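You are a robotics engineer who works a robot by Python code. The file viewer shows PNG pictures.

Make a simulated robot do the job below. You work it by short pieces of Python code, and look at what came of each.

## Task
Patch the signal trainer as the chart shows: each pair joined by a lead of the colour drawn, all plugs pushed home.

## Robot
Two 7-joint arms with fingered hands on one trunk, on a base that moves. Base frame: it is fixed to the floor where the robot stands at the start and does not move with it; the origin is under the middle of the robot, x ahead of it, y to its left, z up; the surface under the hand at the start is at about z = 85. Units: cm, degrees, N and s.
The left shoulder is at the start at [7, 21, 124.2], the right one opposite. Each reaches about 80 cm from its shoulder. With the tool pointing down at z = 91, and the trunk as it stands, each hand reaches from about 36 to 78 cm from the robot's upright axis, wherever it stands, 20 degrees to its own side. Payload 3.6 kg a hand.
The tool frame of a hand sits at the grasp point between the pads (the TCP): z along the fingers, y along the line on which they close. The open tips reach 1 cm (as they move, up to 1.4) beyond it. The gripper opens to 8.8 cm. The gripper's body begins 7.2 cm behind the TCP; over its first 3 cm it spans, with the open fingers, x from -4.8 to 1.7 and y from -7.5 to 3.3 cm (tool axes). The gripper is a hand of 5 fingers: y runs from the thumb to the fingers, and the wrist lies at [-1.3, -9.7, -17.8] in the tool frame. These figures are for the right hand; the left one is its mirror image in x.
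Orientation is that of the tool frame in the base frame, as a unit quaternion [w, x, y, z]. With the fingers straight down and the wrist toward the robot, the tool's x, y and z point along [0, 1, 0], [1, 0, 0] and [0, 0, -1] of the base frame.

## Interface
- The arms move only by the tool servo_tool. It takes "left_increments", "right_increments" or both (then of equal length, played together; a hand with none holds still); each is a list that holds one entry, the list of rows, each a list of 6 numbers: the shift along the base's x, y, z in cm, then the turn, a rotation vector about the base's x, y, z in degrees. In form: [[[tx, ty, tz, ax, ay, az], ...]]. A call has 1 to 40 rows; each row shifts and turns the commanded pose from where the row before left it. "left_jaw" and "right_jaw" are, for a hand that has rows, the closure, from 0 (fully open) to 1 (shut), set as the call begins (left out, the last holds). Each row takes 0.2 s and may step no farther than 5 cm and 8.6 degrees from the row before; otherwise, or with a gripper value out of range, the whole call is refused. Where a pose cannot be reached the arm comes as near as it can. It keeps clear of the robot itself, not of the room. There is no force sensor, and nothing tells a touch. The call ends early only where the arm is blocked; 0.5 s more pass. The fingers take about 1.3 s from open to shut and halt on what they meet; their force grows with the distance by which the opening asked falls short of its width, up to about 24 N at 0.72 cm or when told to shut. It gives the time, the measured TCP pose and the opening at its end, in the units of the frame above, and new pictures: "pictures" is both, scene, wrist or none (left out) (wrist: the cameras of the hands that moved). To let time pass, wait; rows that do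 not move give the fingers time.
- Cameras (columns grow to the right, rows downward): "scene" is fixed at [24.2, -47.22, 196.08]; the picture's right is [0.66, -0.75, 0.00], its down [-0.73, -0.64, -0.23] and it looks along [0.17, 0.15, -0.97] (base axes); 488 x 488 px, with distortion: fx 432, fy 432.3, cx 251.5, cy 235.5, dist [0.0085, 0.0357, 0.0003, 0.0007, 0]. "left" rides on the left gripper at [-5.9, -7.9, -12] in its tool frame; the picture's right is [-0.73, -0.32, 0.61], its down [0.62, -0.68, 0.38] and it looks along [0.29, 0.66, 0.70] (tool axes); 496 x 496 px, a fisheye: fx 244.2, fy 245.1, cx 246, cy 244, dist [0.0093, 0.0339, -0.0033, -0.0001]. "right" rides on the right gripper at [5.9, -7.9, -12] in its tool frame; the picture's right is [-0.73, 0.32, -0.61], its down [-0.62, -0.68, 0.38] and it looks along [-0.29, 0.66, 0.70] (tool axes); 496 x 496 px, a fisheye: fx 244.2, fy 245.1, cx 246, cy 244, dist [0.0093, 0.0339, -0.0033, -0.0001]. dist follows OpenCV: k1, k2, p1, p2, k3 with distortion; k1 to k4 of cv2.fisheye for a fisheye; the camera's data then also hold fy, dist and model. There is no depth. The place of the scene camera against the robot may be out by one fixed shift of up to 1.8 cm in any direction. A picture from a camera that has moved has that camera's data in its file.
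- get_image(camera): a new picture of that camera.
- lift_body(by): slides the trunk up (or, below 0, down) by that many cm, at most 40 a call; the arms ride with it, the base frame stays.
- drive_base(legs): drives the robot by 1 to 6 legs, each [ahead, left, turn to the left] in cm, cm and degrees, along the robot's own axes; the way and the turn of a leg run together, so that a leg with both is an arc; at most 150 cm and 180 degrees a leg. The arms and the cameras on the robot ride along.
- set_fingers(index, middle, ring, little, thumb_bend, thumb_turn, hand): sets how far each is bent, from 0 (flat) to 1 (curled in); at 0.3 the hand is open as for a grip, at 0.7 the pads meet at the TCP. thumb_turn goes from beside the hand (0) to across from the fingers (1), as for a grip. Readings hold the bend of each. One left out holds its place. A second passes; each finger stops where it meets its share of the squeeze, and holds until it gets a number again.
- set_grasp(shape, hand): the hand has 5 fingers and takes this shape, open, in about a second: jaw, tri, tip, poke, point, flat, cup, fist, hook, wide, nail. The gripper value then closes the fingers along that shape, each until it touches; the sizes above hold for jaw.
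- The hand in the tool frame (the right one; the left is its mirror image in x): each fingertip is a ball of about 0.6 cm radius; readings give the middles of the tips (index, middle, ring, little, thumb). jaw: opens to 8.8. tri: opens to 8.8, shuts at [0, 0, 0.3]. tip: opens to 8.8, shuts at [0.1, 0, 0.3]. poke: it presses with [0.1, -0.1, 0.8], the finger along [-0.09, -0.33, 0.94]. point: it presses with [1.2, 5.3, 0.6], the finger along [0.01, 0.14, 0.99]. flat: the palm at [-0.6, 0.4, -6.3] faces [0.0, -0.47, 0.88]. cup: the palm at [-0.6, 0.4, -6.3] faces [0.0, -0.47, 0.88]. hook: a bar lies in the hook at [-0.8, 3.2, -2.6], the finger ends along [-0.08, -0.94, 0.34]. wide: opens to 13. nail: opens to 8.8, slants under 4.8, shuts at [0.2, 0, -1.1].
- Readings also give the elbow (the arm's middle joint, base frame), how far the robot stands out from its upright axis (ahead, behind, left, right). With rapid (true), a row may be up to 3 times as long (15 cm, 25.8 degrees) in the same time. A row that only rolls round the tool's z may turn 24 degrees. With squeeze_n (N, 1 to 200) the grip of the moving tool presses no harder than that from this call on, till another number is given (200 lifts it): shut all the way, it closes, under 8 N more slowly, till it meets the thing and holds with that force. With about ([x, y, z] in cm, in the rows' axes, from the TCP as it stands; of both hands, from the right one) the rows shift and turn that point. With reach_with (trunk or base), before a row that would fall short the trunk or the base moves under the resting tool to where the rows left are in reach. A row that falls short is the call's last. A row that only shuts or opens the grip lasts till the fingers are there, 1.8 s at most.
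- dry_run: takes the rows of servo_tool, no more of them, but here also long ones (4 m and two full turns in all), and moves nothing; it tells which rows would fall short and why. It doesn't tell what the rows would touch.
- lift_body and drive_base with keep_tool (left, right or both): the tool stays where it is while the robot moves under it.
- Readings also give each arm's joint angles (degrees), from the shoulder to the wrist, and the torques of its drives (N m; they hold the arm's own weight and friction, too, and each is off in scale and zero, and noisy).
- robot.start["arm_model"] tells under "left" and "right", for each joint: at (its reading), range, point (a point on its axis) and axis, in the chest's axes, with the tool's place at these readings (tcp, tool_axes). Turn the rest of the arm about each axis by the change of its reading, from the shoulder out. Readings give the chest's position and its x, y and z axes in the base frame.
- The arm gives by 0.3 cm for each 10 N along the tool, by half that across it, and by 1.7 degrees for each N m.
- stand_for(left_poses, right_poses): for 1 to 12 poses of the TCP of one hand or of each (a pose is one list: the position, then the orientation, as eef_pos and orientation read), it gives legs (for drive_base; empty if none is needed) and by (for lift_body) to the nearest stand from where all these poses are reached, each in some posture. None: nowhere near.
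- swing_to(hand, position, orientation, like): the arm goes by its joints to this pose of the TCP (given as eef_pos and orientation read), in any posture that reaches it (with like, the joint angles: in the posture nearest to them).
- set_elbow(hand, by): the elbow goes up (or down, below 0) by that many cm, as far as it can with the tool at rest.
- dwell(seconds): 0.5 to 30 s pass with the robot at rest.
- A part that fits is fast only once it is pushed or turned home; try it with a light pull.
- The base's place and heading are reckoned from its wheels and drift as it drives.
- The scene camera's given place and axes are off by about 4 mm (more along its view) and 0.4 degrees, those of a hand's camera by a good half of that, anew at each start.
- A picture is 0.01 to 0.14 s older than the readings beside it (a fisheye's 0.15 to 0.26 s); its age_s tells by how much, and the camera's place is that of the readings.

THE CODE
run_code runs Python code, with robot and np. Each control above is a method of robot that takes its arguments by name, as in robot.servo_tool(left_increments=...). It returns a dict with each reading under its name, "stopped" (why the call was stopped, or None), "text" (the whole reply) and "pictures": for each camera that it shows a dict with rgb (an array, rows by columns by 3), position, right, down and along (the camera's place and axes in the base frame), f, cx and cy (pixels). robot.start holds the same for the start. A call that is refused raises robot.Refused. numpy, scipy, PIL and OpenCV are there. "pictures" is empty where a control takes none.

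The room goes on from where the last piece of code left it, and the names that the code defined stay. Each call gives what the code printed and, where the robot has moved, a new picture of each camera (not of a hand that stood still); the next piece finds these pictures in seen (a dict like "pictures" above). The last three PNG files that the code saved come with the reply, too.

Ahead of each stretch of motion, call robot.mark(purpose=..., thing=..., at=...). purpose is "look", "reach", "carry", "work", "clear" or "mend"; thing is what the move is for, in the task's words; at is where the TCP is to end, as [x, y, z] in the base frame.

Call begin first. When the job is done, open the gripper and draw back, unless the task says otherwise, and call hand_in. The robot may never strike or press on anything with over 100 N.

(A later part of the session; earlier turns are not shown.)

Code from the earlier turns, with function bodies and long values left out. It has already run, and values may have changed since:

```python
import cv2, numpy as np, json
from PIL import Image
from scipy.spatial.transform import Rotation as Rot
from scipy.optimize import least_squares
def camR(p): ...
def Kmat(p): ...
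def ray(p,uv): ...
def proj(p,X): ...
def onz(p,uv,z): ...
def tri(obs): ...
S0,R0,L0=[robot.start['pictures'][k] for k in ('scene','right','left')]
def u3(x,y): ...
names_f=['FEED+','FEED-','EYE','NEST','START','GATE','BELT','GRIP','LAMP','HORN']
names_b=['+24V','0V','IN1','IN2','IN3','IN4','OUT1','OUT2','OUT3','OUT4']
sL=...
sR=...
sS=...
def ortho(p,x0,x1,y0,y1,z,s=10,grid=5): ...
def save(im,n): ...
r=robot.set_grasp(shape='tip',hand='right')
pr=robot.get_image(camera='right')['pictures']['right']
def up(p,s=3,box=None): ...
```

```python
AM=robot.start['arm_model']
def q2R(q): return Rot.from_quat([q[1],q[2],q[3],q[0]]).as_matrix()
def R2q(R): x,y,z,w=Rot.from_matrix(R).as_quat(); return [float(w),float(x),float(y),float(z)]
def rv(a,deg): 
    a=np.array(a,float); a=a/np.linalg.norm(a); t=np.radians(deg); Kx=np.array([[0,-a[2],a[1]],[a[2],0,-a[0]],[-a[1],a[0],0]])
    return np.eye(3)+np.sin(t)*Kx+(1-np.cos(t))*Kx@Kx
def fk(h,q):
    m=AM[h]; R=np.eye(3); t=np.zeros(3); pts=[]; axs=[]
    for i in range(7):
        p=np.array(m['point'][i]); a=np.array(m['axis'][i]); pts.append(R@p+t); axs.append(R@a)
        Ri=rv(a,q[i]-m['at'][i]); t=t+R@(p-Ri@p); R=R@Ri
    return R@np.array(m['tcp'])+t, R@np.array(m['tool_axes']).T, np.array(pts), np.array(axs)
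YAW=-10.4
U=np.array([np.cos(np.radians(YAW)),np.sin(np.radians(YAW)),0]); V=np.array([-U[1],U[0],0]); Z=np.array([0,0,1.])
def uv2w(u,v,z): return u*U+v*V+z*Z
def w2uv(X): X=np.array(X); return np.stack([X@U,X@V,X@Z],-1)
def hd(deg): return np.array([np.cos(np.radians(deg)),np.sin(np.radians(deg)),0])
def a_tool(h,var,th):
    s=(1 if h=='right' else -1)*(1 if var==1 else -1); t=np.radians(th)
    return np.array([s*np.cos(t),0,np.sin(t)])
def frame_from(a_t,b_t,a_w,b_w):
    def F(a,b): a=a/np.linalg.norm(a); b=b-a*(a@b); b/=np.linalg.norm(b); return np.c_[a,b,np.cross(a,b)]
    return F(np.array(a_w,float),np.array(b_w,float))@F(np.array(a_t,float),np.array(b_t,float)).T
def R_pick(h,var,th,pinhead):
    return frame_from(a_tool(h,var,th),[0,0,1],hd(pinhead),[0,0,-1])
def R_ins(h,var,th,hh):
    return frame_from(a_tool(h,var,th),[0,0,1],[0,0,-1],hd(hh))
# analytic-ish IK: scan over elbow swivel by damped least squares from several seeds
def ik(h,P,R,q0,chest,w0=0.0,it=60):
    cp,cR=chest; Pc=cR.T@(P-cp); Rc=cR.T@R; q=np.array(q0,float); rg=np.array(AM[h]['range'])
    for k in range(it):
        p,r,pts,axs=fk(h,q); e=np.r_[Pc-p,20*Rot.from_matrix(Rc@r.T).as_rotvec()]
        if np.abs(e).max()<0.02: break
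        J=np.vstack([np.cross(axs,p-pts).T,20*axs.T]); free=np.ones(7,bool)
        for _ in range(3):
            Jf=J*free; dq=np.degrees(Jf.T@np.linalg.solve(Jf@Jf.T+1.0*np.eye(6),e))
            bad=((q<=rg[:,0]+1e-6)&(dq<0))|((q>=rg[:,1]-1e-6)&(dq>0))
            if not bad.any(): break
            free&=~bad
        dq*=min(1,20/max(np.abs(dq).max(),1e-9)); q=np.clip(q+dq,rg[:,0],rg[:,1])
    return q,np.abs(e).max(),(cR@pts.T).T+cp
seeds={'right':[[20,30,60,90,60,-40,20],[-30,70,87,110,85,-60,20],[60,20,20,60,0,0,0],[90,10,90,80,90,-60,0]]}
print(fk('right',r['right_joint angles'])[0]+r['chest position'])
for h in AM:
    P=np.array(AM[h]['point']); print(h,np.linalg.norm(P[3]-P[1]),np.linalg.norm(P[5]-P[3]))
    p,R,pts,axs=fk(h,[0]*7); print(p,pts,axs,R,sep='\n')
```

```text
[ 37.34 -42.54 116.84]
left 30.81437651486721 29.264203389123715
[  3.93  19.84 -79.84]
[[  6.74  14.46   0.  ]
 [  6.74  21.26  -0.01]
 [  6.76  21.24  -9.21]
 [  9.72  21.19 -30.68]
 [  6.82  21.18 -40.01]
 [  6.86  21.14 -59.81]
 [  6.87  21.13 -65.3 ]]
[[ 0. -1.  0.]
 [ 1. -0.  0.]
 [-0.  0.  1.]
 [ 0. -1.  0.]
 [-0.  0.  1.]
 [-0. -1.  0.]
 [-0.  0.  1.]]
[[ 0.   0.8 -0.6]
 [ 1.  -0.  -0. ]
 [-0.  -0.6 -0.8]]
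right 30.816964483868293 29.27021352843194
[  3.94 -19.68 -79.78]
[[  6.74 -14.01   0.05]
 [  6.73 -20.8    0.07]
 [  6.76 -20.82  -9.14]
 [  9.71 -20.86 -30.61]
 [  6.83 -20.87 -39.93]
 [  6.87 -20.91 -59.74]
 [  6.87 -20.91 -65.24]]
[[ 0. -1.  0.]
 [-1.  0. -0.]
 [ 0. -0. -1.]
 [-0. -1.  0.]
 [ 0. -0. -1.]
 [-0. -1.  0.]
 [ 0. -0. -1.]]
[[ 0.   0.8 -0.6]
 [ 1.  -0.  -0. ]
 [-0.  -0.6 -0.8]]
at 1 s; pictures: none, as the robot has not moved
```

```python
ZP={h:fk(h,[0]*7) for h in AM}
def ika(h,P,R,chest,n=72):
    cp,cR=chest; Pc=cR.T@(np.array(P)-cp); Rc=cR.T@R
    p0,R0_,pts,axs=ZP[h]; S=pts[1]; wt=R0_.T@(pts[5]-p0); W=Pc+Rc@wt
    e=pts[3]-S; f=pts[5]-pts[3]; e=e*[1,0,1]; f=f*[1,0,1]; d=np.linalg.norm(W-S); le,lf=np.linalg.norm(e),np.linalg.norm(f)
    c=(d*d-le*le-lf*lf)/(2*le*lf)
    if abs(c)>1: return None
    a0=np.degrees(np.arccos(e@f/le/lf)); q4=np.degrees(np.arccos(c))+a0
    R4=rv([0,-1,0],q4); w0=e+R4@f; n_=(W-S)/d
    Rb=frame_from(w0,e,n_,[0,0,-1.] if abs(n_[2])<.99 else [-1,0,0])
    sw=np.arange(n)*360/n-180; R3=Rot.from_rotvec(np.radians(sw)[:,None]*n_).as_matrix()@Rb
    sg=1 if h=='left' else -1; rg=np.array(AM[h]['range']); out=[]
    E=Rot.from_matrix(R3).as_euler('YXZ',degrees=True); Rw=np.transpose(R3@R4,(0,2,1))@Rc@R0_.T; Wz=Rot.from_matrix(Rw).as_euler('ZYZ',degrees=True)
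    wrap=lambda a:(a+180)%360-180
    for E_ in (E,np.c_[wrap(E[:,0]+180),wrap(180-E[:,1]),wrap(E[:,2]+180)]):
      for W_ in (Wz,np.c_[wrap(Wz[:,0]+180),-Wz[:,1],wrap(Wz[:,2]+180)]):
        Q=np.c_[-E_[:,0],sg*E_[:,1],sg*E_[:,2],np.full(n,q4),sg*W_[:,0],-W_[:,1],sg*W_[:,2]]
        m=np.minimum(Q-rg[:,0],rg[:,1]-Q).min(1); el=(R3@e+S)@cR.T+cp
        out.append(np.c_[Q,m,sw,el])
    return np.vstack(out)
def chest_at(u,v,z=124.2,yaw=YAW): return (uv2w(u,v,z)+0.3*hd(yaw),rv([0,0,1],yaw))
def best(h,P,R,chest,neg=True):
    o=ika(h,P,R,chest)
    if o is None: return None
    ok=(o[:,11]>96)
    ec=(o[:,9:12]-chest[0])@chest[1]; sg=1 if h=='left' else -1
    ok&=(sg*ec[:,1]>17)|(ec[:,0]>27)
    if neg: ok&=o[:,5]<0
    if not ok.any(): return None
    o=o[ok]; return o[np.argmax(o[:,7])]
ch=(np.array(r['chest position']),np.eye(3))
o=ika('right',r['right_eef_pos'],q2R(r['right_orientation']),ch); print(o[o[:,7]>-1])
def mg(h,P,R,chest):
    b=best(h,P,R,chest,False); return -99 if b is None else int(b[7])
plugs={'Y1':[(71.9,37.5,90),(71.9,-.9,-90)],'Y2':[(48.3,29.2,90),(48.3,-9.6,-90)],'B1':[(42.9,18.1,90),(42.9,-20.6,-90)],'Y3':[(39,27.4,90),(39,-11.7,-90)],'K':[(34.3,13.4,90),(34.3,-25.4,-90)],'Y4':[(31.2,-6,90),(31.2,-44.5,-90)],'B2':[(47.4,-32.6,90),(47.4,-71,-90)],'R':[(77,-51.3,0),(38.6,-51.3,180)],'B4':[(78.5,-62.6,0),(40,-62.6,180)]}
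vs=[-30,-20,-10,0,10,20]
print(vs)
for n,ps in plugs.items():
  for (u,v,hh) in ps:
    s=f'{n} {hh:4d} '
    for h in ('left','right'):
      for var,th in ((1,35),(2,50)):
        s+=f' | {h[0]}{var} '+' '.join('%3d'%max(mg(h,uv2w(u,v,85.8),R_pick(h,var,th,hh+YAW),chest_at(0,vb,z)) for z in (114,124,134)) for vb in vs)
    print(s.replace('-99','  .'))
```

```text
[[ -60.34   74.67   86.85  125.45   85.83  -80.67   20.42    0.33  -70.      2.56  -51.4   121.52]
 [ 130.25  -14.1   101.74  125.45  -86.44  -79.33 -111.31    1.67  125.     30.67  -16.39  143.48]
 [ 134.6   -13.09  105.24  125.45  -88.51  -74.81 -111.51    6.19  130.     29.32  -16.88  145.14]
 [ 138.86  -11.82  108.62  125.45  -90.61  -70.27 -111.55   10.73  135.     27.88  -17.51  146.68]
 [ 143.02  -10.31  111.89  125.45  -92.78  -65.74 -111.4    12.69  140.     26.37  -18.26  148.09]
 [ 147.06   -8.58  115.02  125.45  -95.05  -61.22 -111.06   14.42  145.     24.8   -19.12  149.36]
 [ 150.99   -6.64  118.01  125.45  -97.45  -56.72 -110.48   16.36  150.     23.18  -20.1   150.49]
 [ 154.79   -4.5   120.85  125.45 -100.06  -52.24 -109.63   15.21  155.     21.52  -21.17  151.45]
 [ 158.48   -2.19  123.54  125.45 -102.93  -47.8  -108.45   11.52  160.     19.84  -22.34  152.25]
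 [ 162.05    0.3   126.06  125.45 -106.16  -43.41 -106.86    7.95  165.     18.15  -23.6   152.88]
 [ 165.51    2.93  128.44  125.45 -109.87  -39.1  -104.74    4.49  170.     16.46  -24.93  153.34]
 [ 168.88    5.7   130.65  125.45 -114.24  -34.9  -101.91    1.12  175.     14.78  -26.32  153.61]
 [ -60.34   74.67   86.85  125.45  -94.17   80.67 -159.58    0.33  -70.      2.56  -51.4   121.52]
 [ 130.25  -14.1   101.74  125.45   93.56   79.33   68.69    1.67  125.     30.67  -16.39  143.48]
 [ 134.6   -13.09  105.24  125.45   91.49   74.81   68.49    6.19  130.     29.32  -16.88  145.14]
 [ 138.86  -11.82  108.62  125.45   89.39   70.27   68.45   10.73  135.     27.88  -17.51  146.68]
 [ 143.02  -10.31  111.89  125.45   87.22   65.74   68.6    12.69  140.     26.37  -18.26  148.09]
 [ 147.06   -8.58  115.02  125.45   84.95   61.22   68.94   14.42  145.     24.8   -19.12  149.36]
 [ 150.99   -6.64  118.01  125.45   82.55   56.72   69.52   16.36  150.     23.18  -20.1   150.49]
 [ 154.79   -4.5   120.85  125.45   79.94   52.24   70.37   15.21  155.     21.52  -21.17  151.45]
 [ 158.48   -2.19  123.54  125.45   77.07   47.8    71.55   11.52  160.     19.84  -22.34  152.25]
 [ 162.05    0.3   126.06  125.45   73.84   43.41   73.14    7.95  165.     18.15  -23.6   152.88]
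 [ 165.51    2.93  128.44  125.45   70.13   39.1    75.26    4.49  170.     16.46  -24.93  153.34]
 [ 168.88    5.7   130.65  125.45   65.76   34.9    78.09    1.12  175.     14.78  -26.32  153.61]
 [  16.81  145.19  -36.41  125.45  141.6   -21.44  -10.77    1.81 -140.      2.34  -39.99  148.09]
 [  20.    141.68  -35.84  125.45  131.71  -24.55   -2.33    5.32 -135.      1.44  -41.42  146.68]
 [  23.32  138.14  -35.51  125.45  123.98  -28.14    3.94    8.86 -130.      0.67  -42.79  145.14]
 [  26.8   134.6   -35.45  125.45  117.84  -32.03    8.58   12.4  -125.      0.04  -44.08  143.48]
 [  30.53  131.06  -35.71  125.45  112.86  -36.13   12.04   15.94 -120.     -0.45  -45.3   141.71]
 [  34.56  127.54  -36.36  125.45  108.71  -40.37   14.64   18.55 -115.     -0.8   -46.43  139.86]
 [  39.03  124.07  -37.52  125.45  105.16  -44.7    16.59   18.55 -110.     -1.    -47.46  137.92]
 [  44.08  120.66  -39.32  125.45  102.05  -49.11   18.05   18.55 -105.     -1.06  -48.38  135.93]
 [  49.92  117.35  -41.96  125.45   99.26  -53.56   19.13   18.55 -100.     -0.97  -49.19  133.89]
 [  56.85  114.21  -45.74  125.45   96.72  -58.05   19.89   18.55  -95.     -0.73  -49.88  131.81]
 [  65.25  111.32  -51.02  125.45   94.36  -62.56   20.39   18.44  -90.     -0.35  -50.45  129.72]
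 [  75.61  108.79  -58.29  125.45   92.13  -67.09   20.67   13.91  -85.      0.18  -50.88  127.63]
 [  88.32  106.81  -67.92  125.45   89.98  -71.62   20.76    9.38  -80.      0.84  -51.19  125.56]
 [ 103.33  105.6   -79.87  125.45   87.9   -76.15   20.68    4.85  -75.      1.64  -51.36  123.52]
 [ 119.66  105.33  -93.15  125.45   85.83  -80.67   20.42    0.33  -70.      2.56  -51.4   121.52]
 [  16.81  145.19  -36.41  125.45  -38.4    21.44  169.23    1.81 -140.      2.34  -39.99  148.09]
 [  26.8   134.6   -35.45  125.45  -62.16   32.03 -171.42    0.58 -125.      0.04  -44.08  143.48]
 [  30.53  131.06  -35.71  125.45  -67.14   36.13 -167.96    4.04 -120.     -0.45  -45.3   141.71]
 [  34.56  127.54  -36.36  125.45  -71.29   40.37 -165.36    6.64 -115.     -0.8   -46.43  139.86]
 [  39.03  124.07  -37.52  125.45  -74.84   44.7  -163.41    8.59 -110.     -1.    -47.46  137.92]
 [  44.08  120.66  -39.32  125.45  -77.95   49.11 -161.95   10.05 -105.     -1.06  -48.38  135.93]
 [  49.92  117.35  -41.96  125.45  -80.74   53.56 -160.87   11.13 -100.     -0.97  -49.19  133.89]
 [  56.85  114.21  -45.74  125.45  -83.28   58.05 -160.11   11.89  -95.     -0.73  -49.88  131.81]
 [  65.25  111.32  -51.02  125.45  -85.64   62.56 -159.61   12.39  -90.     -0.35  -50.45  129.72]
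 [  75.61  108.79  -58.29  125.45  -87.87   67.09 -159.33   12.67  -85.      0.18  -50.88  127.63]
 [  88.32  106.81  -67.92  125.45  -90.02   71.62 -159.24    9.38  -80.      0.84  -51.19  125.56]
 [ 103.33  105.6   -79.87  125.45  -92.1    76.15 -159.32    4.85  -75.      1.64  -51.36  123.52]
 [ 119.66  105.33  -93.15  125.45  -94.17   80.67 -159.58    0.33  -70.      2.56  -51.4   121.52]]
[-30, -20, -10, 0, 10, 20]
Y1   90  | l1   .   .   .   .   .   . | l2   .   .  31  25  18  15 | r1   .   .   .   .   .   . | r2   .   .   .   .   .   .
Y1  -90  | l1   .  41  45  32   .   . | l2   .   .   .   .   .   . | r1   .   .   .   .   .   . | r2   .   .   .   .   .  16
Y2   90  | l1  -2   5   4   0  -8 -20 | l2  50  40  30  22  13   0 | r1   .   .   .   9  26  38 | r2   .   .   .   .  -4   5
Y2  -90  | l1  58  54  52  37  25   7 | l2 -11  -1   4   5   .   . | r1   .   .   . -19  -8   0 | r2   . -14  -3   0  14  22
B1   90  | l1  15  11   3  -2 -11 -26 | l2  38  29  21  10   0  -7 | r1   .  -9  12  26  41  46 | r2   .   .   .  17  18  14
B1  -90  | l1  44  45  38  23   6   . | l2   9  16  19  14   .   . | r1   . -20  -9   0   5  10 | r2 -14  -4   0  15  24  31
Y3   90  | l1  22  17   6   0  -1  -6 | l2  48  37  28  20   9  -1 | r1   .   .  -6  13  29  40 | r2   .   .   .   8  25  25
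Y3  -90  | l1  40  38  43  36  19   4 | l2   8  16  23  26  19 -10 | r1   . -32 -10  -2   0   2 | r2   . -15  -5   0  17  24
K   90  | l1  10   2   2   0  -2 -14 | l2  35  27  19   2  -8 -16 | r1   .   1  15  34  38  33 | r2   .  -1  21  33  29  22
K  -90  | l1  33  40  31  12  -3   . | l2  24  30  33  16 -11   . | r1 -10   0   1   3   2  12 | r2 -14  -5   5  21  28  37
Y4   90  | l1   4   3   2  -8   .   . | l2  19   2  -9 -17   .   . | r1  11  33  35  30  31  38 | r2  21  36  33  26  18   9
Y4  -90  | l1  31  10  -2   .   .   . | l2  36  20  -2   .   .   . | r1   3   4   3   9  21  30 | r2   4  20  29  34  38  45
B2   90  | l1   .   .   .   .   .   . | l2  -7 -18   .   .   .   . | r1  53  53  58  58  44  28 | r2   5  -1 -12 -27   .   .
B2  -90  | l1   .   .   .   .   .   . | l2   .   .   .   .   .   . | r1   7   7  -2   .   .   . | r2  32  41  53  55  34   .
R    0  | l1   .   .   .   .   .   . | l2   .   .   .   .   .   . | r1   .   .   .   .   .   . | r2   .   .   .   .   .   .
R  180  | l1  13   .   .   .   .   . | l2   .   .   .   .   .   . | r1  15   4  -8   .   .   . | r2  -1   6  10  18  17   .
B4    0  | l1   .   .   .   .   .   . | l2   .   .   .   .   .   . | r1   .   .   .   .   .   . | r2   .   .   .   .   .   .
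B4  180  | l1   .   .   .   .   .   . | l2   .   .   .   .   .   . | r1   1 -14   .   .   .   . | r2   3  12  17  11   .   .
at 1 s; pictures: none, as the robot has not moved
```

```python
hs=[-90,-60,-30,0,30,60,90,120,150]
print(hs)
for var,th in ((1,35),(2,50)):
  for u in (52,60):
    for v in (30,20,10,0,-10,-20,-30):
      s=f'r{var} u{u} v{v:4d} '
      for z in (114,124,134):
        s+=' | '+' '.join('%3d'%mg('right',uv2w(u,v,92),R_ins('right',var,th,hh+YAW),chest_at(0,0,z)) for hh in hs)
      print(s.replace('-99','  .'))
```

```text
[-90, -60, -30, 0, 30, 60, 90, 120, 150]
r1 u52 v  30  |   .   . -14   5  13   5   .   .   . |   .   .   .   2  10   .   .   .   . |   .   .   .   .   .   .   .   .   .
r1 u52 v  20  |   . -12   4  24  33  28   .   .   . |   .   .   8  23  30  23   .   .   . |   .   .   1  19  23   .   .   .   .
r1 u52 v  10  | -15  -2  12  33  42  39  -5   .   . |   .  -3  13  37  47  38   .   .   . |   .   0  22  37  41  30   .   .   .
r1 u52 v   0  |  -4   5  12  23  35  32  -6   .   . |  -6   2  15  33  45  32 -10   .   . |  -5   4  32  50  56  27   .   .   .
r1 u52 v -10  |   0   2  13  19  35  23 -13   .   . |  -2  -1  23  29  45  23 -15   .   . |  -3  21  41  46  56  18   .   .   .
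r1 u52 v -20  |  -1   1  13  22  41   9 -24   .   . |  -3   6  24  32  46  10 -31   .   . |   7  30  40  48  43   3   .   .   .
r1 u52 v -30  |  -3   8  17  31  28  -6   .   .   . |  -3  18  27  41  30  -7   .   .   . |  19  37  44  57  25   .   .   .   .
r1 u60 v  30  |   .   .   .  -1   2   .   .   .   . |   .   .   .   .   .   .   .   .   . |   .   .   .   .   .   .   .   .   .
r1 u60 v  20  |   .   .   6  21  26   .   .   .   . |   .   .   2  18  21   .   .   .   . |   .   .   .   8   .   .   .   .   .
r1 u60 v  10  |   .   1  19  40  43  21   .   .   . |   .   2  20  37  39  11   .   .   . |   .   .  17  30  29   .   .   .   .
r1 u60 v   0  |  -2   8  21  41  54  17   .   .   . |  -3   7  26  51  53  12   .   .   . |   .  11  34  46  44   .   .   .   .
r1 u60 v -10  |   1   7  25  37  47   7   .   .   . |   0  13  30  47  48   3   .   .   . |   4  22  44  60  43   .   .   .   .
r1 u60 v -20  |   1   8  30  40  37  -6   .   .   . |   2  16  40  50  36   .   .   .   . |   9  31  53  67  29   .   .   .   .
r1 u60 v -30  |   2  16  34  49  21   .   .   .   . |  14  24  44  59  19   .   .   .   . |  21  39  61  57   .   .   .   .   .
r2 u52 v  30  |   .   .   .   .   .  -3   9   9   . |   .   .   .   .   .  -6   6   3   . |   .   .   .   .   .   .  -7   .   .
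r2 u52 v  20  |   .   .   .   .  -5  11  28  30  16 |   .   .   .   .  -5  11  27  27   . |   .   .   .   .   .  12  22  18   .
r2 u52 v  10  |   .   .   .  -8   4  18  37  47  26 |   .   .   .  -9   2  11  40  44  28 |   .   .   .   .   3  23  40  37   .
r2 u52 v   0  |   .   .  -8   2   9  13  29  47  28 |   .   .  -8   0   4  12  39  53  29 |   .   .   .   0   9  29  54  51  22
r2 u52 v -10  |   . -15  -1   4   5  17  27  42  21 |   . -15  -2   0   2  22  36  46  23 |   .   .  -4   0  19  34  52  44  16
r2 u52 v -20  | -20  -9  -2   0   4  17  31  32  10 | -22  -8  -1  -1   2  27  41  36  11 |   .  -5   0   6  27  42  56  41   .
r2 u52 v -30  | -11  -8  -4   2  13  24  42  26  -5 | -11  -4  -2   0  16  33  51  29  -8 |   .   0   0  18  32  49  49  24   .
r2 u60 v  30  |   .   .   .   .   . -14   0   .   . |   .   .   .   .   .   .   .   .   . |   .   .   .   .   .   .   .   .   .
r2 u60 v  20  |   .   .   .   .  -4  14  23  19   . |   .   .   .   .   .  11  20   8   . |   .   .   .   .   .   0   8   .   .
r2 u60 v  10  |   .   .   .  -8   8  25  41  37   . |   .   .   .   .   7  21  38  32   . |   .   .   .   .   9  25  31   .   .
r2 u60 v   0  |   .   . -17   2  11  22  48  42   2 |   .   .   .   1  10  24  53  43   . |   .   .   .   2  13  34  46  32   .
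r2 u60 v -10  |   .   .  -6   4  12  30  47  35  -2 |   .   .  -5   4  11  32  56  36   . |   .   .   .   5  21  40  58  32   .
r2 u60 v -20  |   . -10  -3   3  14  35  52  24   . |   .   .  -1   4  10  44  58  31   . |   .   .   0   9  28  51  57   .   .
r2 u60 v -30  |   .   0  -2   4  20  42  43  15   . |   .   1   0   9  22  51  45   9   . |   .   .   4  19  34  65  42   .   .
at 1 s; pictures: none, as the robot has not moved
```

```python
import time
from scipy.ndimage import map_coordinates, gaussian_filter1d
SOCK={n:(0,i) for i,n in enumerate(names_f)}; SOCK.update({n:(1,i) for i,n in enumerate(names_b)})
PAN=np.array([55.9,-26.75,90.0,-10.55,4.63,7.72])  # centre x,y,z, yaw, pitch, row gap
def sock(n,P=None):
    P=PAN if P is None else P; row,i=SOCK[n]; a=hd(P[3]); b=hd(P[3]+90)
    return np.array(P[:3])+a*(row-.5)*P[5]+b*(4.5-i)*P[4]
def samp(img,uv):
    uv=np.asarray(uv); return np.stack([map_coordinates(img[...,c].astype(float),[uv[...,1],uv[...,0]],order=1,mode='nearest') for c in range(3)],-1)
def find_disc(p,X,n,rad=1.17,search=0.7):
    # fit the rim of a socket's coloured disc in the plane z = X[2]
    i=SOCK[n][1]; img=p['rgb']; X=np.array(X,float)
    if np.any(proj(p,X)<6) or np.any(proj(p,X)>img.shape[0]-6): return None
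    if p['model']=='fisheye' and np.linalg.norm(proj(p,X)-[p['cx'],p['cy']])>290: return None
    def feat(c):
        R_,G_,B_=c[...,0],c[...,1],c[...,2]
        if i==0: return R_-G_
        if i==1: return -(R_+G_+B_)/3
        if i<6: return (R_+G_)/2-B_
        return B_-R_
    ang=np.linspace(0,2*np.pi,48,endpoint=False); D=np.c_[np.cos(ang),np.sin(ang),0*ang]; c=X.copy()
    for it,w in enumerate((search,0.5,0.4)):
        rs=np.arange(rad-w,rad+w,0.02); f=feat(samp(img,proj(p,c+D[:,None]*rs[None,:,None])))
        f=gaussian_filter1d(f,2,axis=1); lo=np.median(f[:,-4:]); hi=np.median(f[:,:4])
        if it==0: lo=np.percentile(f[:,-4:],40); hi=np.percentile(f[:,:8],70)
        if hi-lo<25: return None
        mid=(hi+lo)/2; pts=[]
        for k in range(48):
            j=np.where((f[k,:-1]>=mid)&(f[k,1:]<mid))[0]
            if len(j)==0: continue
            j=j[np.argmin(abs(rs[j]-rad))]
            if it>0 and (f[k,j:].min()>lo+.3*(hi-lo) or f[k,:j+1].max()<hi-.3*(hi-lo)): continue
            pts.append(c[:2]+D[k,:2]*(rs[j]+.02*(f[k,j]-mid)/(f[k,j]-f[k,j+1])))
        if len(pts)<20: return None
        pts=np.array(pts); s=least_squares(lambda x:np.r_[np.linalg.norm(pts-x[:2],axis=1)-x[2],0.5*(x[2]-rad)],[c[0],c[1],rad],loss='cauchy',f_scale=.04)
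        c[:2]=s.x[:2]
    inl=(abs(s.fun[:-1])<.08).sum()
    if inl<32: return None
    return dict(X=c,uv=proj(p,c),r=s.x[2],inl=inl)
for nm,p in (('L',L0),('R',R0),('S',S0)):
    for n in SOCK:
        X=sock(n)
        if nm=='S':
            if n not in sS: continue
            X=onz(p,u3(*sS[n]),90)
        d=find_disc(p,X,n)
        if d: print(nm,n,d['X'][:2]-sock(n)[:2],round(d['r'],2),d['inl'],end=' | ')
    print()
print('wall',w2uv(onz(S0,[u3(840,1285),u3(650,1455)],0)))
print('panel corners',w2uv(onz(R0,[u3(78,368),u3(283,303),u3(709,783),u3(573,962)],90)),w2uv(onz(L0,[u3(880,818),u3(961,1067)],90)))
save(np.hstack([up(S0,8,(300,305,375,380)),up(R0,8,(190,355,265,430))]),'a.png')
```

```text
L FEED+ [ 0.54 -0.03] 1.17 48 | L FEED- [ 0.57 -0.06] 1.2 48 | L EYE [ 0.6  -0.06] 1.18 48 | L NEST [ 0.63 -0.06] 1.19 48 | L START [ 0.65 -0.07] 1.18 48 | L GATE [ 0.68 -0.08] 1.18 48 | L BELT [ 0.7  -0.09] 1.18 48 | L +24V [0.52 0.03] 1.17 48 | L 0V [0.55 0.01] 1.2 48 | L IN1 [ 0.58 -0.  ] 1.18 48 | L IN2 [0.6  0.01] 1.18 48 | L IN3 [ 0.62 -0.02] 1.18 48 | L IN4 [ 0.64 -0.03] 1.18 48 | L OUT1 [ 0.67 -0.03] 1.17 48 | L OUT2 [ 0.7  -0.04] 1.17 48 | 
R FEED+ [ 0.15 -0.1 ] 1.14 48 | R FEED- [ 0.2  -0.07] 1.12 48 | R EYE [ 0.27 -0.04] 1.14 48 | R NEST [0.34 0.01] 1.15 48 | R START [0.39 0.04] 1.14 48 | R GATE [0.45 0.07] 1.15 48 | R BELT [0.51 0.1 ] 1.15 48 | R GRIP [0.58 0.12] 1.14 48 | R LAMP [0.64 0.15] 1.15 48 | R HORN [0.7  0.17] 1.14 48 | R +24V [0.02 0.01] 1.14 48 | R 0V [0.09 0.03] 1.12 48 | R IN1 [0.15 0.07] 1.14 48 | R IN2 [0.2  0.13] 1.15 48 | R IN3 [0.27 0.16] 1.15 48 | R IN4 [0.34 0.18] 1.15 48 | R OUT1 [0.4  0.22] 1.15 48 | R OUT2 [0.47 0.23] 1.14 48 | R OUT3 [0.52 0.28] 1.14 48 | R OUT4 [0.58 0.29] 1.14 48 | 
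S FEED+ [0.58 1.27] 1.17 48 | S FEED- [0.62 1.22] 1.18 48 | S EYE [0.66 1.22] 1.17 48 | S NEST [0.71 1.22] 1.17 48 | S START [0.75 1.18] 1.17 48 | S GATE [0.81 1.17] 1.16 48 | S BELT [0.85 1.18] 1.17 48 | S GRIP [0.91 1.17] 1.17 48 | S +24V [0.54 1.39] 1.17 48 | S 0V [0.57 1.36] 1.18 48 | S IN1 [0.62 1.33] 1.17 48 | S IN2 [0.68 1.33] 1.17 48 | S IN3 [0.71 1.31] 1.17 48 | S IN4 [0.75 1.28] 1.17 48 | S OUT1 [0.8  1.27] 1.17 48 | S OUT2 [0.85 1.28] 1.17 48 | S OUT3 [0.9  1.27] 1.17 48 | S OUT4 [0.93 1.28] 1.17 48 | 
wall [[ 18.56 -78.45   0.  ]
 [-15.17 -78.78   0.  ]]
panel corners [[ 51.66   8.5   90.  ]
 [ 68.36   8.65  90.  ]
 [ 68.74 -40.74  90.  ]
 [ 51.98 -40.98  90.  ]] [[68.7   8.87 90.  ]
 [51.82  8.76 90.  ]]
at 1 s; pictures: a.png
```

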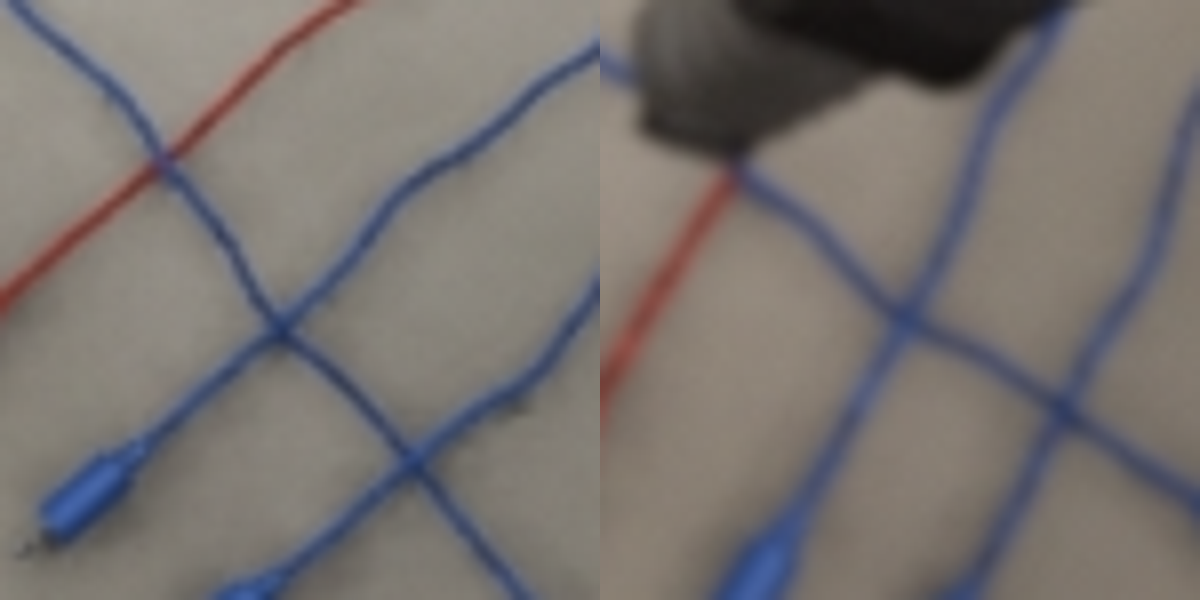

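```python
MOUNT={'left':np.zeros(6),'right':np.zeros(6),'scene':np.zeros(6)}
def corr(p,m):
    R=camR(p); R2=R@Rot.from_rotvec(np.radians(m[3:])).as_matrix(); q=dict(p)
    q['position']=p['position']+R@m[:3]; q['right'],q['down'],q['along']=R2.T; return q
OBS=[]  # dict(cam, p, station, names, uv)
STATION=0
PANS={0:PAN.copy()}
def add_obs(cam,p,st,guess=None,search=.7):
    pc=corr(p,MOUNT[cam]); ns=[];uvs=[]
    for n in SOCK:
        X=sock(n,PANS[st])+(0 if guess is None else guess)
        d=find_disc(pc,X,n,search=search)
        if d and abs(d['r']-1.17)<.1: ns.append(n); uvs.append(d['uv'])
    if len(ns): OBS.append(dict(cam=cam,p={k:v for k,v in p.items() if k!='rgb'},st=st,names=ns,uv=np.array(uvs)))
    return ns
def bundle(verbose=True,last=40):
    global PAN
    obs=OBS[:3]+OBS[3:][-last:]
    sts=sorted({o['st'] for o in obs}); cams=['left','right','scene']
    x0=np.r_[np.concatenate([MOUNT[c] for c in cams]),PANS[sts[-1]][[2,4,5]],np.concatenate([PANS[s][[0,1,3]] for s in sts]),np.zeros(6*len(obs))]
    no=21+3*len(sts)
    def un(x):
        return {c:x[6*i:6*i+6] for i,c in enumerate(cams)},{s:np.array([x[21+3*i],x[22+3*i],x[18],x[23+3*i],x[19],x[20]]) for i,s in enumerate(sts)}
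    def res(x,parts=False):
        M,P=un(x); out=[]
        for j,o in enumerate(obs):
            e=x[no+6*j:no+6*j+6]; pc=corr(o['p'],M[o['cam']]+e)
            Pn=P[o['st']] if o['cam']!='scene' else P[0]
            out.append(((proj(pc,[sock(n,Pn) for n in o['names']])-o['uv'])/.25).ravel())
        if parts: return out
        return np.concatenate(out+[M['left']/[.2,.2,.2,.2,.2,.2],M['right']/[.2,.2,.2,.2,.2,.2],M['scene']/[1,1,1,.4,.4,.4],(x[no:].reshape(-1,6)/[.035,.035,.035,.06,.06,.06]).ravel()])
    s=least_squares(res,x0,loss='soft_l1',f_scale=2.,x_scale='jac'); M,P=un(s.x); MOUNT.update(M); PANS.update(P); PAN=PANS[STATION]
    if verbose:
        print({k:v for k,v in M.items()},PAN); print('rms px',[round(float(np.sqrt(np.mean(a**2))*.25),2) for a in res(s.x,True)][-8:]); print(s.x[no:].reshape(-1,6)[-3:])
add_obs('left',L0,0); add_obs('right',R0,0); add_obs('scene',S0,0,guess=np.array([.7,1.25,0]))
bundle()
Lc,Rc,Sc=corr(L0,MOUNT['left']),corr(R0,MOUNT['right']),corr(S0,MOUNT['scene'])
print('plug',tri([(Lc,u3(1295,990)),(Rc,u3(166,622))]),tri([(Lc,u3(1393,1123)),(Rc,u3(63,732))]))
print([ (n,w2uv(sock(n))) for n in ('FEED+','+24V','HORN','OUT4')])
print(robot.stand_for(right_poses=[list(uv2w(77,-51.3,86))+R2q(R_pick('right',1,35,YAW)), list(sock('+24V')+[0,0,2])+R2q(R_ins('right',1,35,YAW+15))])['text'])
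```

```text
{'left': array([ 0.06,  0.08,  0.1 , -0.14,  0.  , -0.07]), 'right': array([ 0.11, -0.05, -0.1 ,  0.01,  0.06,  0.14]), 'scene': array([ 0.34,  0.28,  0.18, -0.26,  0.19,  0.12])} [ 56.44 -26.65  90.1  -10.04   4.6    7.62]
rms px [0.04, 0.04, 0.04]
[[ 0.    0.    0.   -0.01  0.   -0.01]
 [ 0.   -0.   -0.    0.    0.01  0.01]
 [ 0.    0.    0.   -0.01  0.    0.  ]]
plug (array([ 45.94, -18.24,  86.47]), [array([0. , 0.1]), array([ 0.1, -0. ])]) (array([ 37.03, -18.68,  86.12]), [array([-0. ,  0.2]), array([ 0.2, -0. ])])
[('FEED+', array([56.38,  4.67, 90.1 ])), ('+24V', array([64.  ,  4.72, 90.1 ])), ('HORN', array([ 56.64, -36.77,  90.1 ])), ('OUT4', array([ 64.26, -36.72,  90.1 ]))]
legs: [[15.0, -15.0, 0.0]]
by: 0.0
at 1 s; pictures: scene
```

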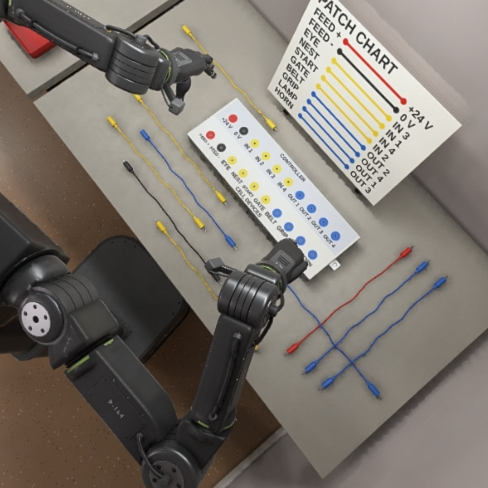

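```python
YAW=-10.04
U=hd(YAW); V=hd(YAW+90)
def best(h,P,R,chest,n=36):
    o=ika(h,P,R,chest,n)
    if o is None: return None
    ec=(o[:,9:12]-chest[0])@chest[1]; sg=1 if h=='left' else -1
    ok=(o[:,11]>98)&(sg*ec[:,1]>16)&(ec[:,2]<18)&(o[:,5]<0)&(o[:,1]<90)
    if not ok.any(): return None
    o=o[ok]; return o[np.argmax(o[:,7])]
def mg(h,P,R,chest):
    b=best(h,P,R,chest); return -99 if b is None else int(b[7])
def pk(h,u,v,hh,var=1): return (h,uv2w(u,v,86.2),R_pick(h,var,35 if var==1 else 50,hh+YAW))
def ins(h,n,hh): return (h,sock(n)+[0,0,2],R_ins(h,1,35,hh+YAW))
need={'Rfar':pk('right',77,-51.3,0),'r+24':ins('right','+24V',15),'lF+':ins('left','FEED+',-10),'R2':pk('left',60,-28,-90),'Kr':pk('left',34.3,-25.4,-90),'Kl':pk('right',34.3,13.4,90),'Y4l':pk('right',31.2,-6,90),'Y4r':pk('left',42,-33,-110),'Y2r':pk('left',48.3,-9.6,-90),'Y3r':pk('left',39,-11.7,-90),'Yl':pk('right',44,15,100),'lIN4':ins('left','IN4',0),'rIN1':ins('right','IN1',0),'Y1':pk('left',71.9,37.5,90,2)}
print(list(need)); out=[]
for u in (0,4,8):
  for v in (0,-5,-10,-15):
    for z in (116,124,132):
        m=[mg(h,P,R,chest_at(u,v,z,YAW)) for h,P,R in need.values()]; out.append((sorted(m)[0],sorted(m)[2],u,v,z,m))
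for o in sorted(out,key=lambda o:-o[1])[:14]: print(o)
for o in sorted(out,key=lambda o:-o[0])[:6]: print(o)
print(best(*pk('right',38.6,-51.3,180,2),chest_at(0,0,124,0)))
```

```text
['Rfar', 'r+24', 'lF+', 'R2', 'Kr', 'Kl', 'Y4l', 'Y4r', 'Y2r', 'Y3r', 'Yl', 'lIN4', 'rIN1', 'Y1']
(-99, 20, 8, -10, 132, [-99, 31, 39, 20, 28, 20, 24, 24, 38, 28, -99, 37, 44, 27])
(-99, 9, 8, -10, 124, [27, 36, 27, 26, 0, -99, 9, 26, 23, 13, 21, 41, 46, 34])
(-99, 7, 4, -15, 124, [13, 23, 37, 32, 7, -99, 7, 34, 28, 14, -99, 47, 37, 14])
(-99, 6, 4, -10, 124, [-99, 32, 35, 22, 5, 6, 11, 25, 30, 17, 20, 38, 45, 33])
(-99, 3, 0, -10, 116, [-99, 31, 35, 22, 9, -99, 3, 26, 28, 12, 21, 38, 44, 26])
(-99, 1, 8, -15, 124, [22, 27, 29, 35, 1, -99, 15, 31, 21, 9, -99, 45, 39, 40])
(-99, 0, 4, -10, 116, [26, 35, 26, 26, 0, -99, -4, 25, 20, 6, 20, 41, 47, 28])
(-99, 0, 8, -5, 124, [32, 44, 26, -99, 0, 0, 4, -99, 25, 12, 24, 32, 42, 29])
(-99, -5, 4, -15, 116, [23, 26, 29, 34, 1, -99, -5, 32, 17, 2, -99, 46, 39, 36])
(-99, -6, 4, -5, 116, [29, 44, 25, -99, -3, -1, -6, -99, 24, 10, 25, 32, 43, 24])
(-99, -9, 8, -10, 116, [19, 38, 18, 28, -9, -99, -15, 23, 12, 0, 14, 39, 38, 22])
(-99, -12, 8, -5, 116, [25, 46, 17, 19, -99, -12, -9, -99, 17, 2, 21, 34, 33, 18])
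(-99, -16, 8, -15, 116, [13, 29, 20, 35, -9, -99, -16, 28, 10, -3, -99, 37, 38, 29])
(-99, -99, 0, 0, 116, [-99, 47, 35, -99, -99, 9, -4, -99, 31, 16, 34, 19, 51, 25])
(-99, -99, 0, 0, 116, [-99, 47, 35, -99, -99, 9, -4, -99, 31, 16, 34, 19, 51, 25])
(-99, -99, 0, 0, 124, [-99, 44, 44, -99, -99, 12, 8, -99, 34, 19, 36, -99, 56, -99])
(-99, -99, 0, 0, 132, [-99, 36, 56, -99, -99, 32, 24, -99, 39, 33, 34, -99, 50, -99])
(-99, -99, 0, -5, 116, [-99, 39, 35, -99, 4, 7, -1, -99, 31, 17, 28, 29, 52, 30])
(-99, -99, 0, -5, 124, [-99, 36, 43, -99, 10, 11, 11, -99, 37, 21, 29, 25, 49, -99])
(-99, -99, 0, -5, 132, [-99, 28, 56, -99, 24, 27, 26, -99, 45, 36, 25, -99, 43, -99])
[  66.17    2.31  107.48   67.01 -139.16  -60.9    37.95   20.1    90.     34.6   -24.88  110.91]
at 1 s; pictures: none, as the robot has not moved
```

```python
from scipy.interpolate import CubicSpline, PchipInterpolator
from scipy.spatial.transform import RotationSpline, Slerp
ST=dict(r)
def upd(r):
    for k,v in r.items():
        if k!='pictures': ST[k]=v
    return r
def pose(h): return np.array(ST[h+'_eef_pos'],float), q2R(ST[h+'_orientation'])
def chest(): return (np.array(ST['chest position'],float),np.array(ST['chest axes'],float).T)
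def ang(Ra,Rb): return np.degrees(np.linalg.norm(Rot.from_matrix(Rb@Ra.T).as_rotvec()))
def plan(h,wps,v=3.6,w=7.0,n=None,start=None):
    P0,R0_=pose(h) if start is None else start
    Ps=[P0]+[np.array(p,float) for p,_ in wps]; Rs=[R0_]
    for _,R in wps: Rs.append(Rs[-1] if R is None else R)
    ds=[max(np.linalg.norm(Ps[i+1]-Ps[i])/v,ang(Rs[i],Rs[i+1])/w,1e-3) for i in range(len(wps))]
    ds=[d**.8 for d in ds]; s=np.r_[0,np.cumsum(ds)]
    fp=PchipInterpolator(s,np.array(Ps)); 
    qs=Rot.from_matrix(np.array(Rs)).as_quat()
    for i in range(1,len(qs)):
        if qs[i]@qs[i-1]<0: qs[i]*=-1
    fq=PchipInterpolator(s,qs) if len(wps)>1 else None; sl=Slerp(s,Rot.from_matrix(np.array(Rs)))
    fr=(lambda t:Rot.from_quat(fq(t))) if fq is not None else sl
    t=np.linspace(0,s[-1],400); t[-1]=s[-1]; Pp=fp(t); Rr=fr(t)
    c=np.r_[0,np.cumsum(np.maximum(np.linalg.norm(np.diff(Pp,axis=0),axis=1)/v,np.degrees((Rr[1:]*Rr[:-1].inv()).magnitude())/w)+1e-9)]
    N=max(1,int(np.ceil(c[-1]+(1.6 if c[-1]>2 else 0)))); N=N if n is None else max(n,N)
    wt=np.ones(N)
    if c[-1]>2: wt[0]=wt[-1]=.45; wt[1]=wt[-2]=.8
    tt=np.interp(np.r_[0,np.cumsum(wt)]/wt.sum()*c[-1],c,t); tt=np.clip(tt,0,s[-1]); Pp=fp(tt); Rr=fr(tt)
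    rows=np.c_[np.diff(Pp,axis=0),np.degrees((Rr[1:]*Rr[:-1].inv()).as_rotvec())]
    return rows,Pp,Rr.as_matrix()
def mkrows(left=None,right=None,**k):
    W={h:w for h,w in (('left',left),('right',right)) if w is not None}
    n=max(len(plan(h,w,**k)[0]) for h,w in W.items()); k2=dict(k); k2['n']=max(n,k.get('n') or 0)
    return {h+'_increments':[np.round(plan(h,w,**k2)[0],4).tolist()] for h,w in W.items()}
def dry(left=None,right=None,**k): 
    r=robot.dry_run(**mkrows(left,right,**k)); print(r['text']); return r
def brief(hs=('left','right')):
    for h in hs: print(h,'uvz',w2uv(ST[h+'_eef_pos']),'open',ST[h+'_opening'],'q',ST[h+'_joint angles'],'elbow',w2uv(ST[h+'_elbow']))
def go(left=None,right=None,v=3.6,w=7.0,n=None,quiet=False,**kw):
    a=mkrows(left,right,v=v,w=w,n=n); N=len(list(a.values())[0][0])
    for i in range(0,N,40):
        r=upd(robot.servo_tool(**{k:[x[0][i:i+40]] for k,x in a.items()},**kw))
        if r['stopped']: print('STOPPED',r['stopped']); break
    for h,w_ in (('left',left),('right',right)):
        if w_ is not None and not quiet:
            P,R=pose(h); Rt=[x for _,x in w_ if x is not None]
            print(h,'rows',N,'err',P-w_[-1][0],round(ang(R,Rt[-1]),2) if Rt else '','open',ST[h+'_opening'],'q',ST[h+'_joint angles'])
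    return r
def pic(c):
    r=upd(robot.get_image(camera=c)); p=r['pictures'][c]; return p
out=[]
for u in (8,10,12):
  for v in (-6,-8,-10):
    for z in (126,129,132):
        m=[mg(h,P,R,chest_at(u,v,z,YAW)) for h,P,R in need.values()]; out.append((sorted(m)[0],sorted(m)[2],u,v,z,m))
print(list(need))
for o in sorted(out,key=lambda o:-o[0]-o[1])[:8]: print(o)
```

```text
['Rfar', 'r+24', 'lF+', 'R2', 'Kr', 'Kl', 'Y4l', 'Y4r', 'Y2r', 'Y3r', 'Yl', 'lIN4', 'rIN1', 'Y1']
(20, 23, 12, -10, 132, [33, 35, 32, 24, 28, 20, 23, 25, 32, 25, 20, 40, 47, 39])
(20, 22, 12, -8, 132, [35, 38, 32, 20, 27, 22, 22, 21, 34, 27, 24, 36, 48, 38])
(19, 22, 10, -10, 132, [27, 33, 36, 22, 30, 20, 24, 24, 35, 26, 19, 39, 45, 41])
(17, 20, 8, -10, 129, [25, 33, 34, 23, 26, 17, 18, 25, 32, 22, 20, 39, 46, 39])
(16, 21, 10, -8, 129, [33, 38, 30, 20, 24, 21, 16, 21, 31, 22, 24, 37, 47, 35])
(17, 20, 10, -10, 129, [30, 35, 30, 24, 26, 19, 17, 25, 29, 20, 20, 40, 47, 38])
(15, 22, 12, -8, 129, [31, 40, 27, 22, 25, 22, 15, 22, 28, 20, 24, 38, 43, 34])
(17, 19, 12, -10, 129, [29, 36, 27, 26, 28, 17, 17, 26, 27, 19, 21, 41, 45, 35])
at 1 s; pictures: none, as the robot has not moved
```

```python
tgt=uv2w(11,-9.5,0)-np.array([-0.2,-0.13,0]); turn=YAW-0.2
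leg=rv([0,0,1],-turn/2-0.2)@tgt
robot.mark(purpose='reach',thing='red lead',at=[float(x) for x in uv2w(77,-51.3,86.3)])
r=upd(robot.drive_base(legs=[[float(leg[0]),float(leg[1]),float(turn)]])); print(r['stopped'],r['robot x, y, heading'],w2uv(r['robot x, y, heading'][:2]+[0]))
r=upd(robot.lift_body(by=7.5,keep_tool='both')); print(r['text'])
```

```text
None [9.01, -10.76, -10.0] [10.75 -9.02  0.  ]
time_s: 4.5
left_eef_pos: [59.36, -28.22, 118.58]
left_orientation: [-0.002, 0.765, 0.643, -0.001]
left_opening: 8.78
left_shape: jaw
left_bend: [0.3, 0.3, 0.3, 0.3, 0.3, 0.97]
left_fingertips: [[-0.51, 4.92, 0.23], [0.89, 5.01, 0.31], [2.31, 5.01, 0.04], [3.65, 4.85, -1.59], [-0.03, -5.04, 0.06]]
left_joint angles: [109.4, 5.6, -103.5, 92.3, 71.4, -76.3, 91.1]
left_joint torques: [14.9, 0.92, 6.71, -1.47, -0.47, 0.18, 0.01]
left_elbow: [48.41, 4.1, 141.51]
right_eef_pos: [38.57, -59.49, 116.48]
right_orientation: [-0.001, 0.766, 0.643, 0.0]
right_opening: 8.78
right_shape: tip
right_bend: [0.31, 0.93, 0.95, 0.96, 0.3, 0.97]
right_fingertips: [[0.03, 4.94, 0.21], [-0.83, -0.32, -3.92], [-2.17, -0.61, -4.61], [-3.09, -0.75, -5.23], [-0.03, -4.98, 0.08]]
right_joint angles: [-65.1, 69.5, 76.7, 129.4, 77.1, -68.3, 20.9]
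right_joint torques: [2.76, 4.14, 5.89, -0.17, -0.02, 0.4, 0.01]
right_elbow: [0.27, -60.7, 127.87]
trunk travel left (down, up): [-85.3, 8.7]
robot x, y, heading: [9.01, -10.75, -10.0]
stands out: [59.1, 26.7, 27.3, 57.3]
chest position: [9.06, -11.24, 131.69]
chest axes: [[0.9849, -0.1732, -0.002], [0.1732, 0.9849, 0.0018], [0.0017, -0.0022, 1.0]]
at 4 s; pictures: scene, right, left
```

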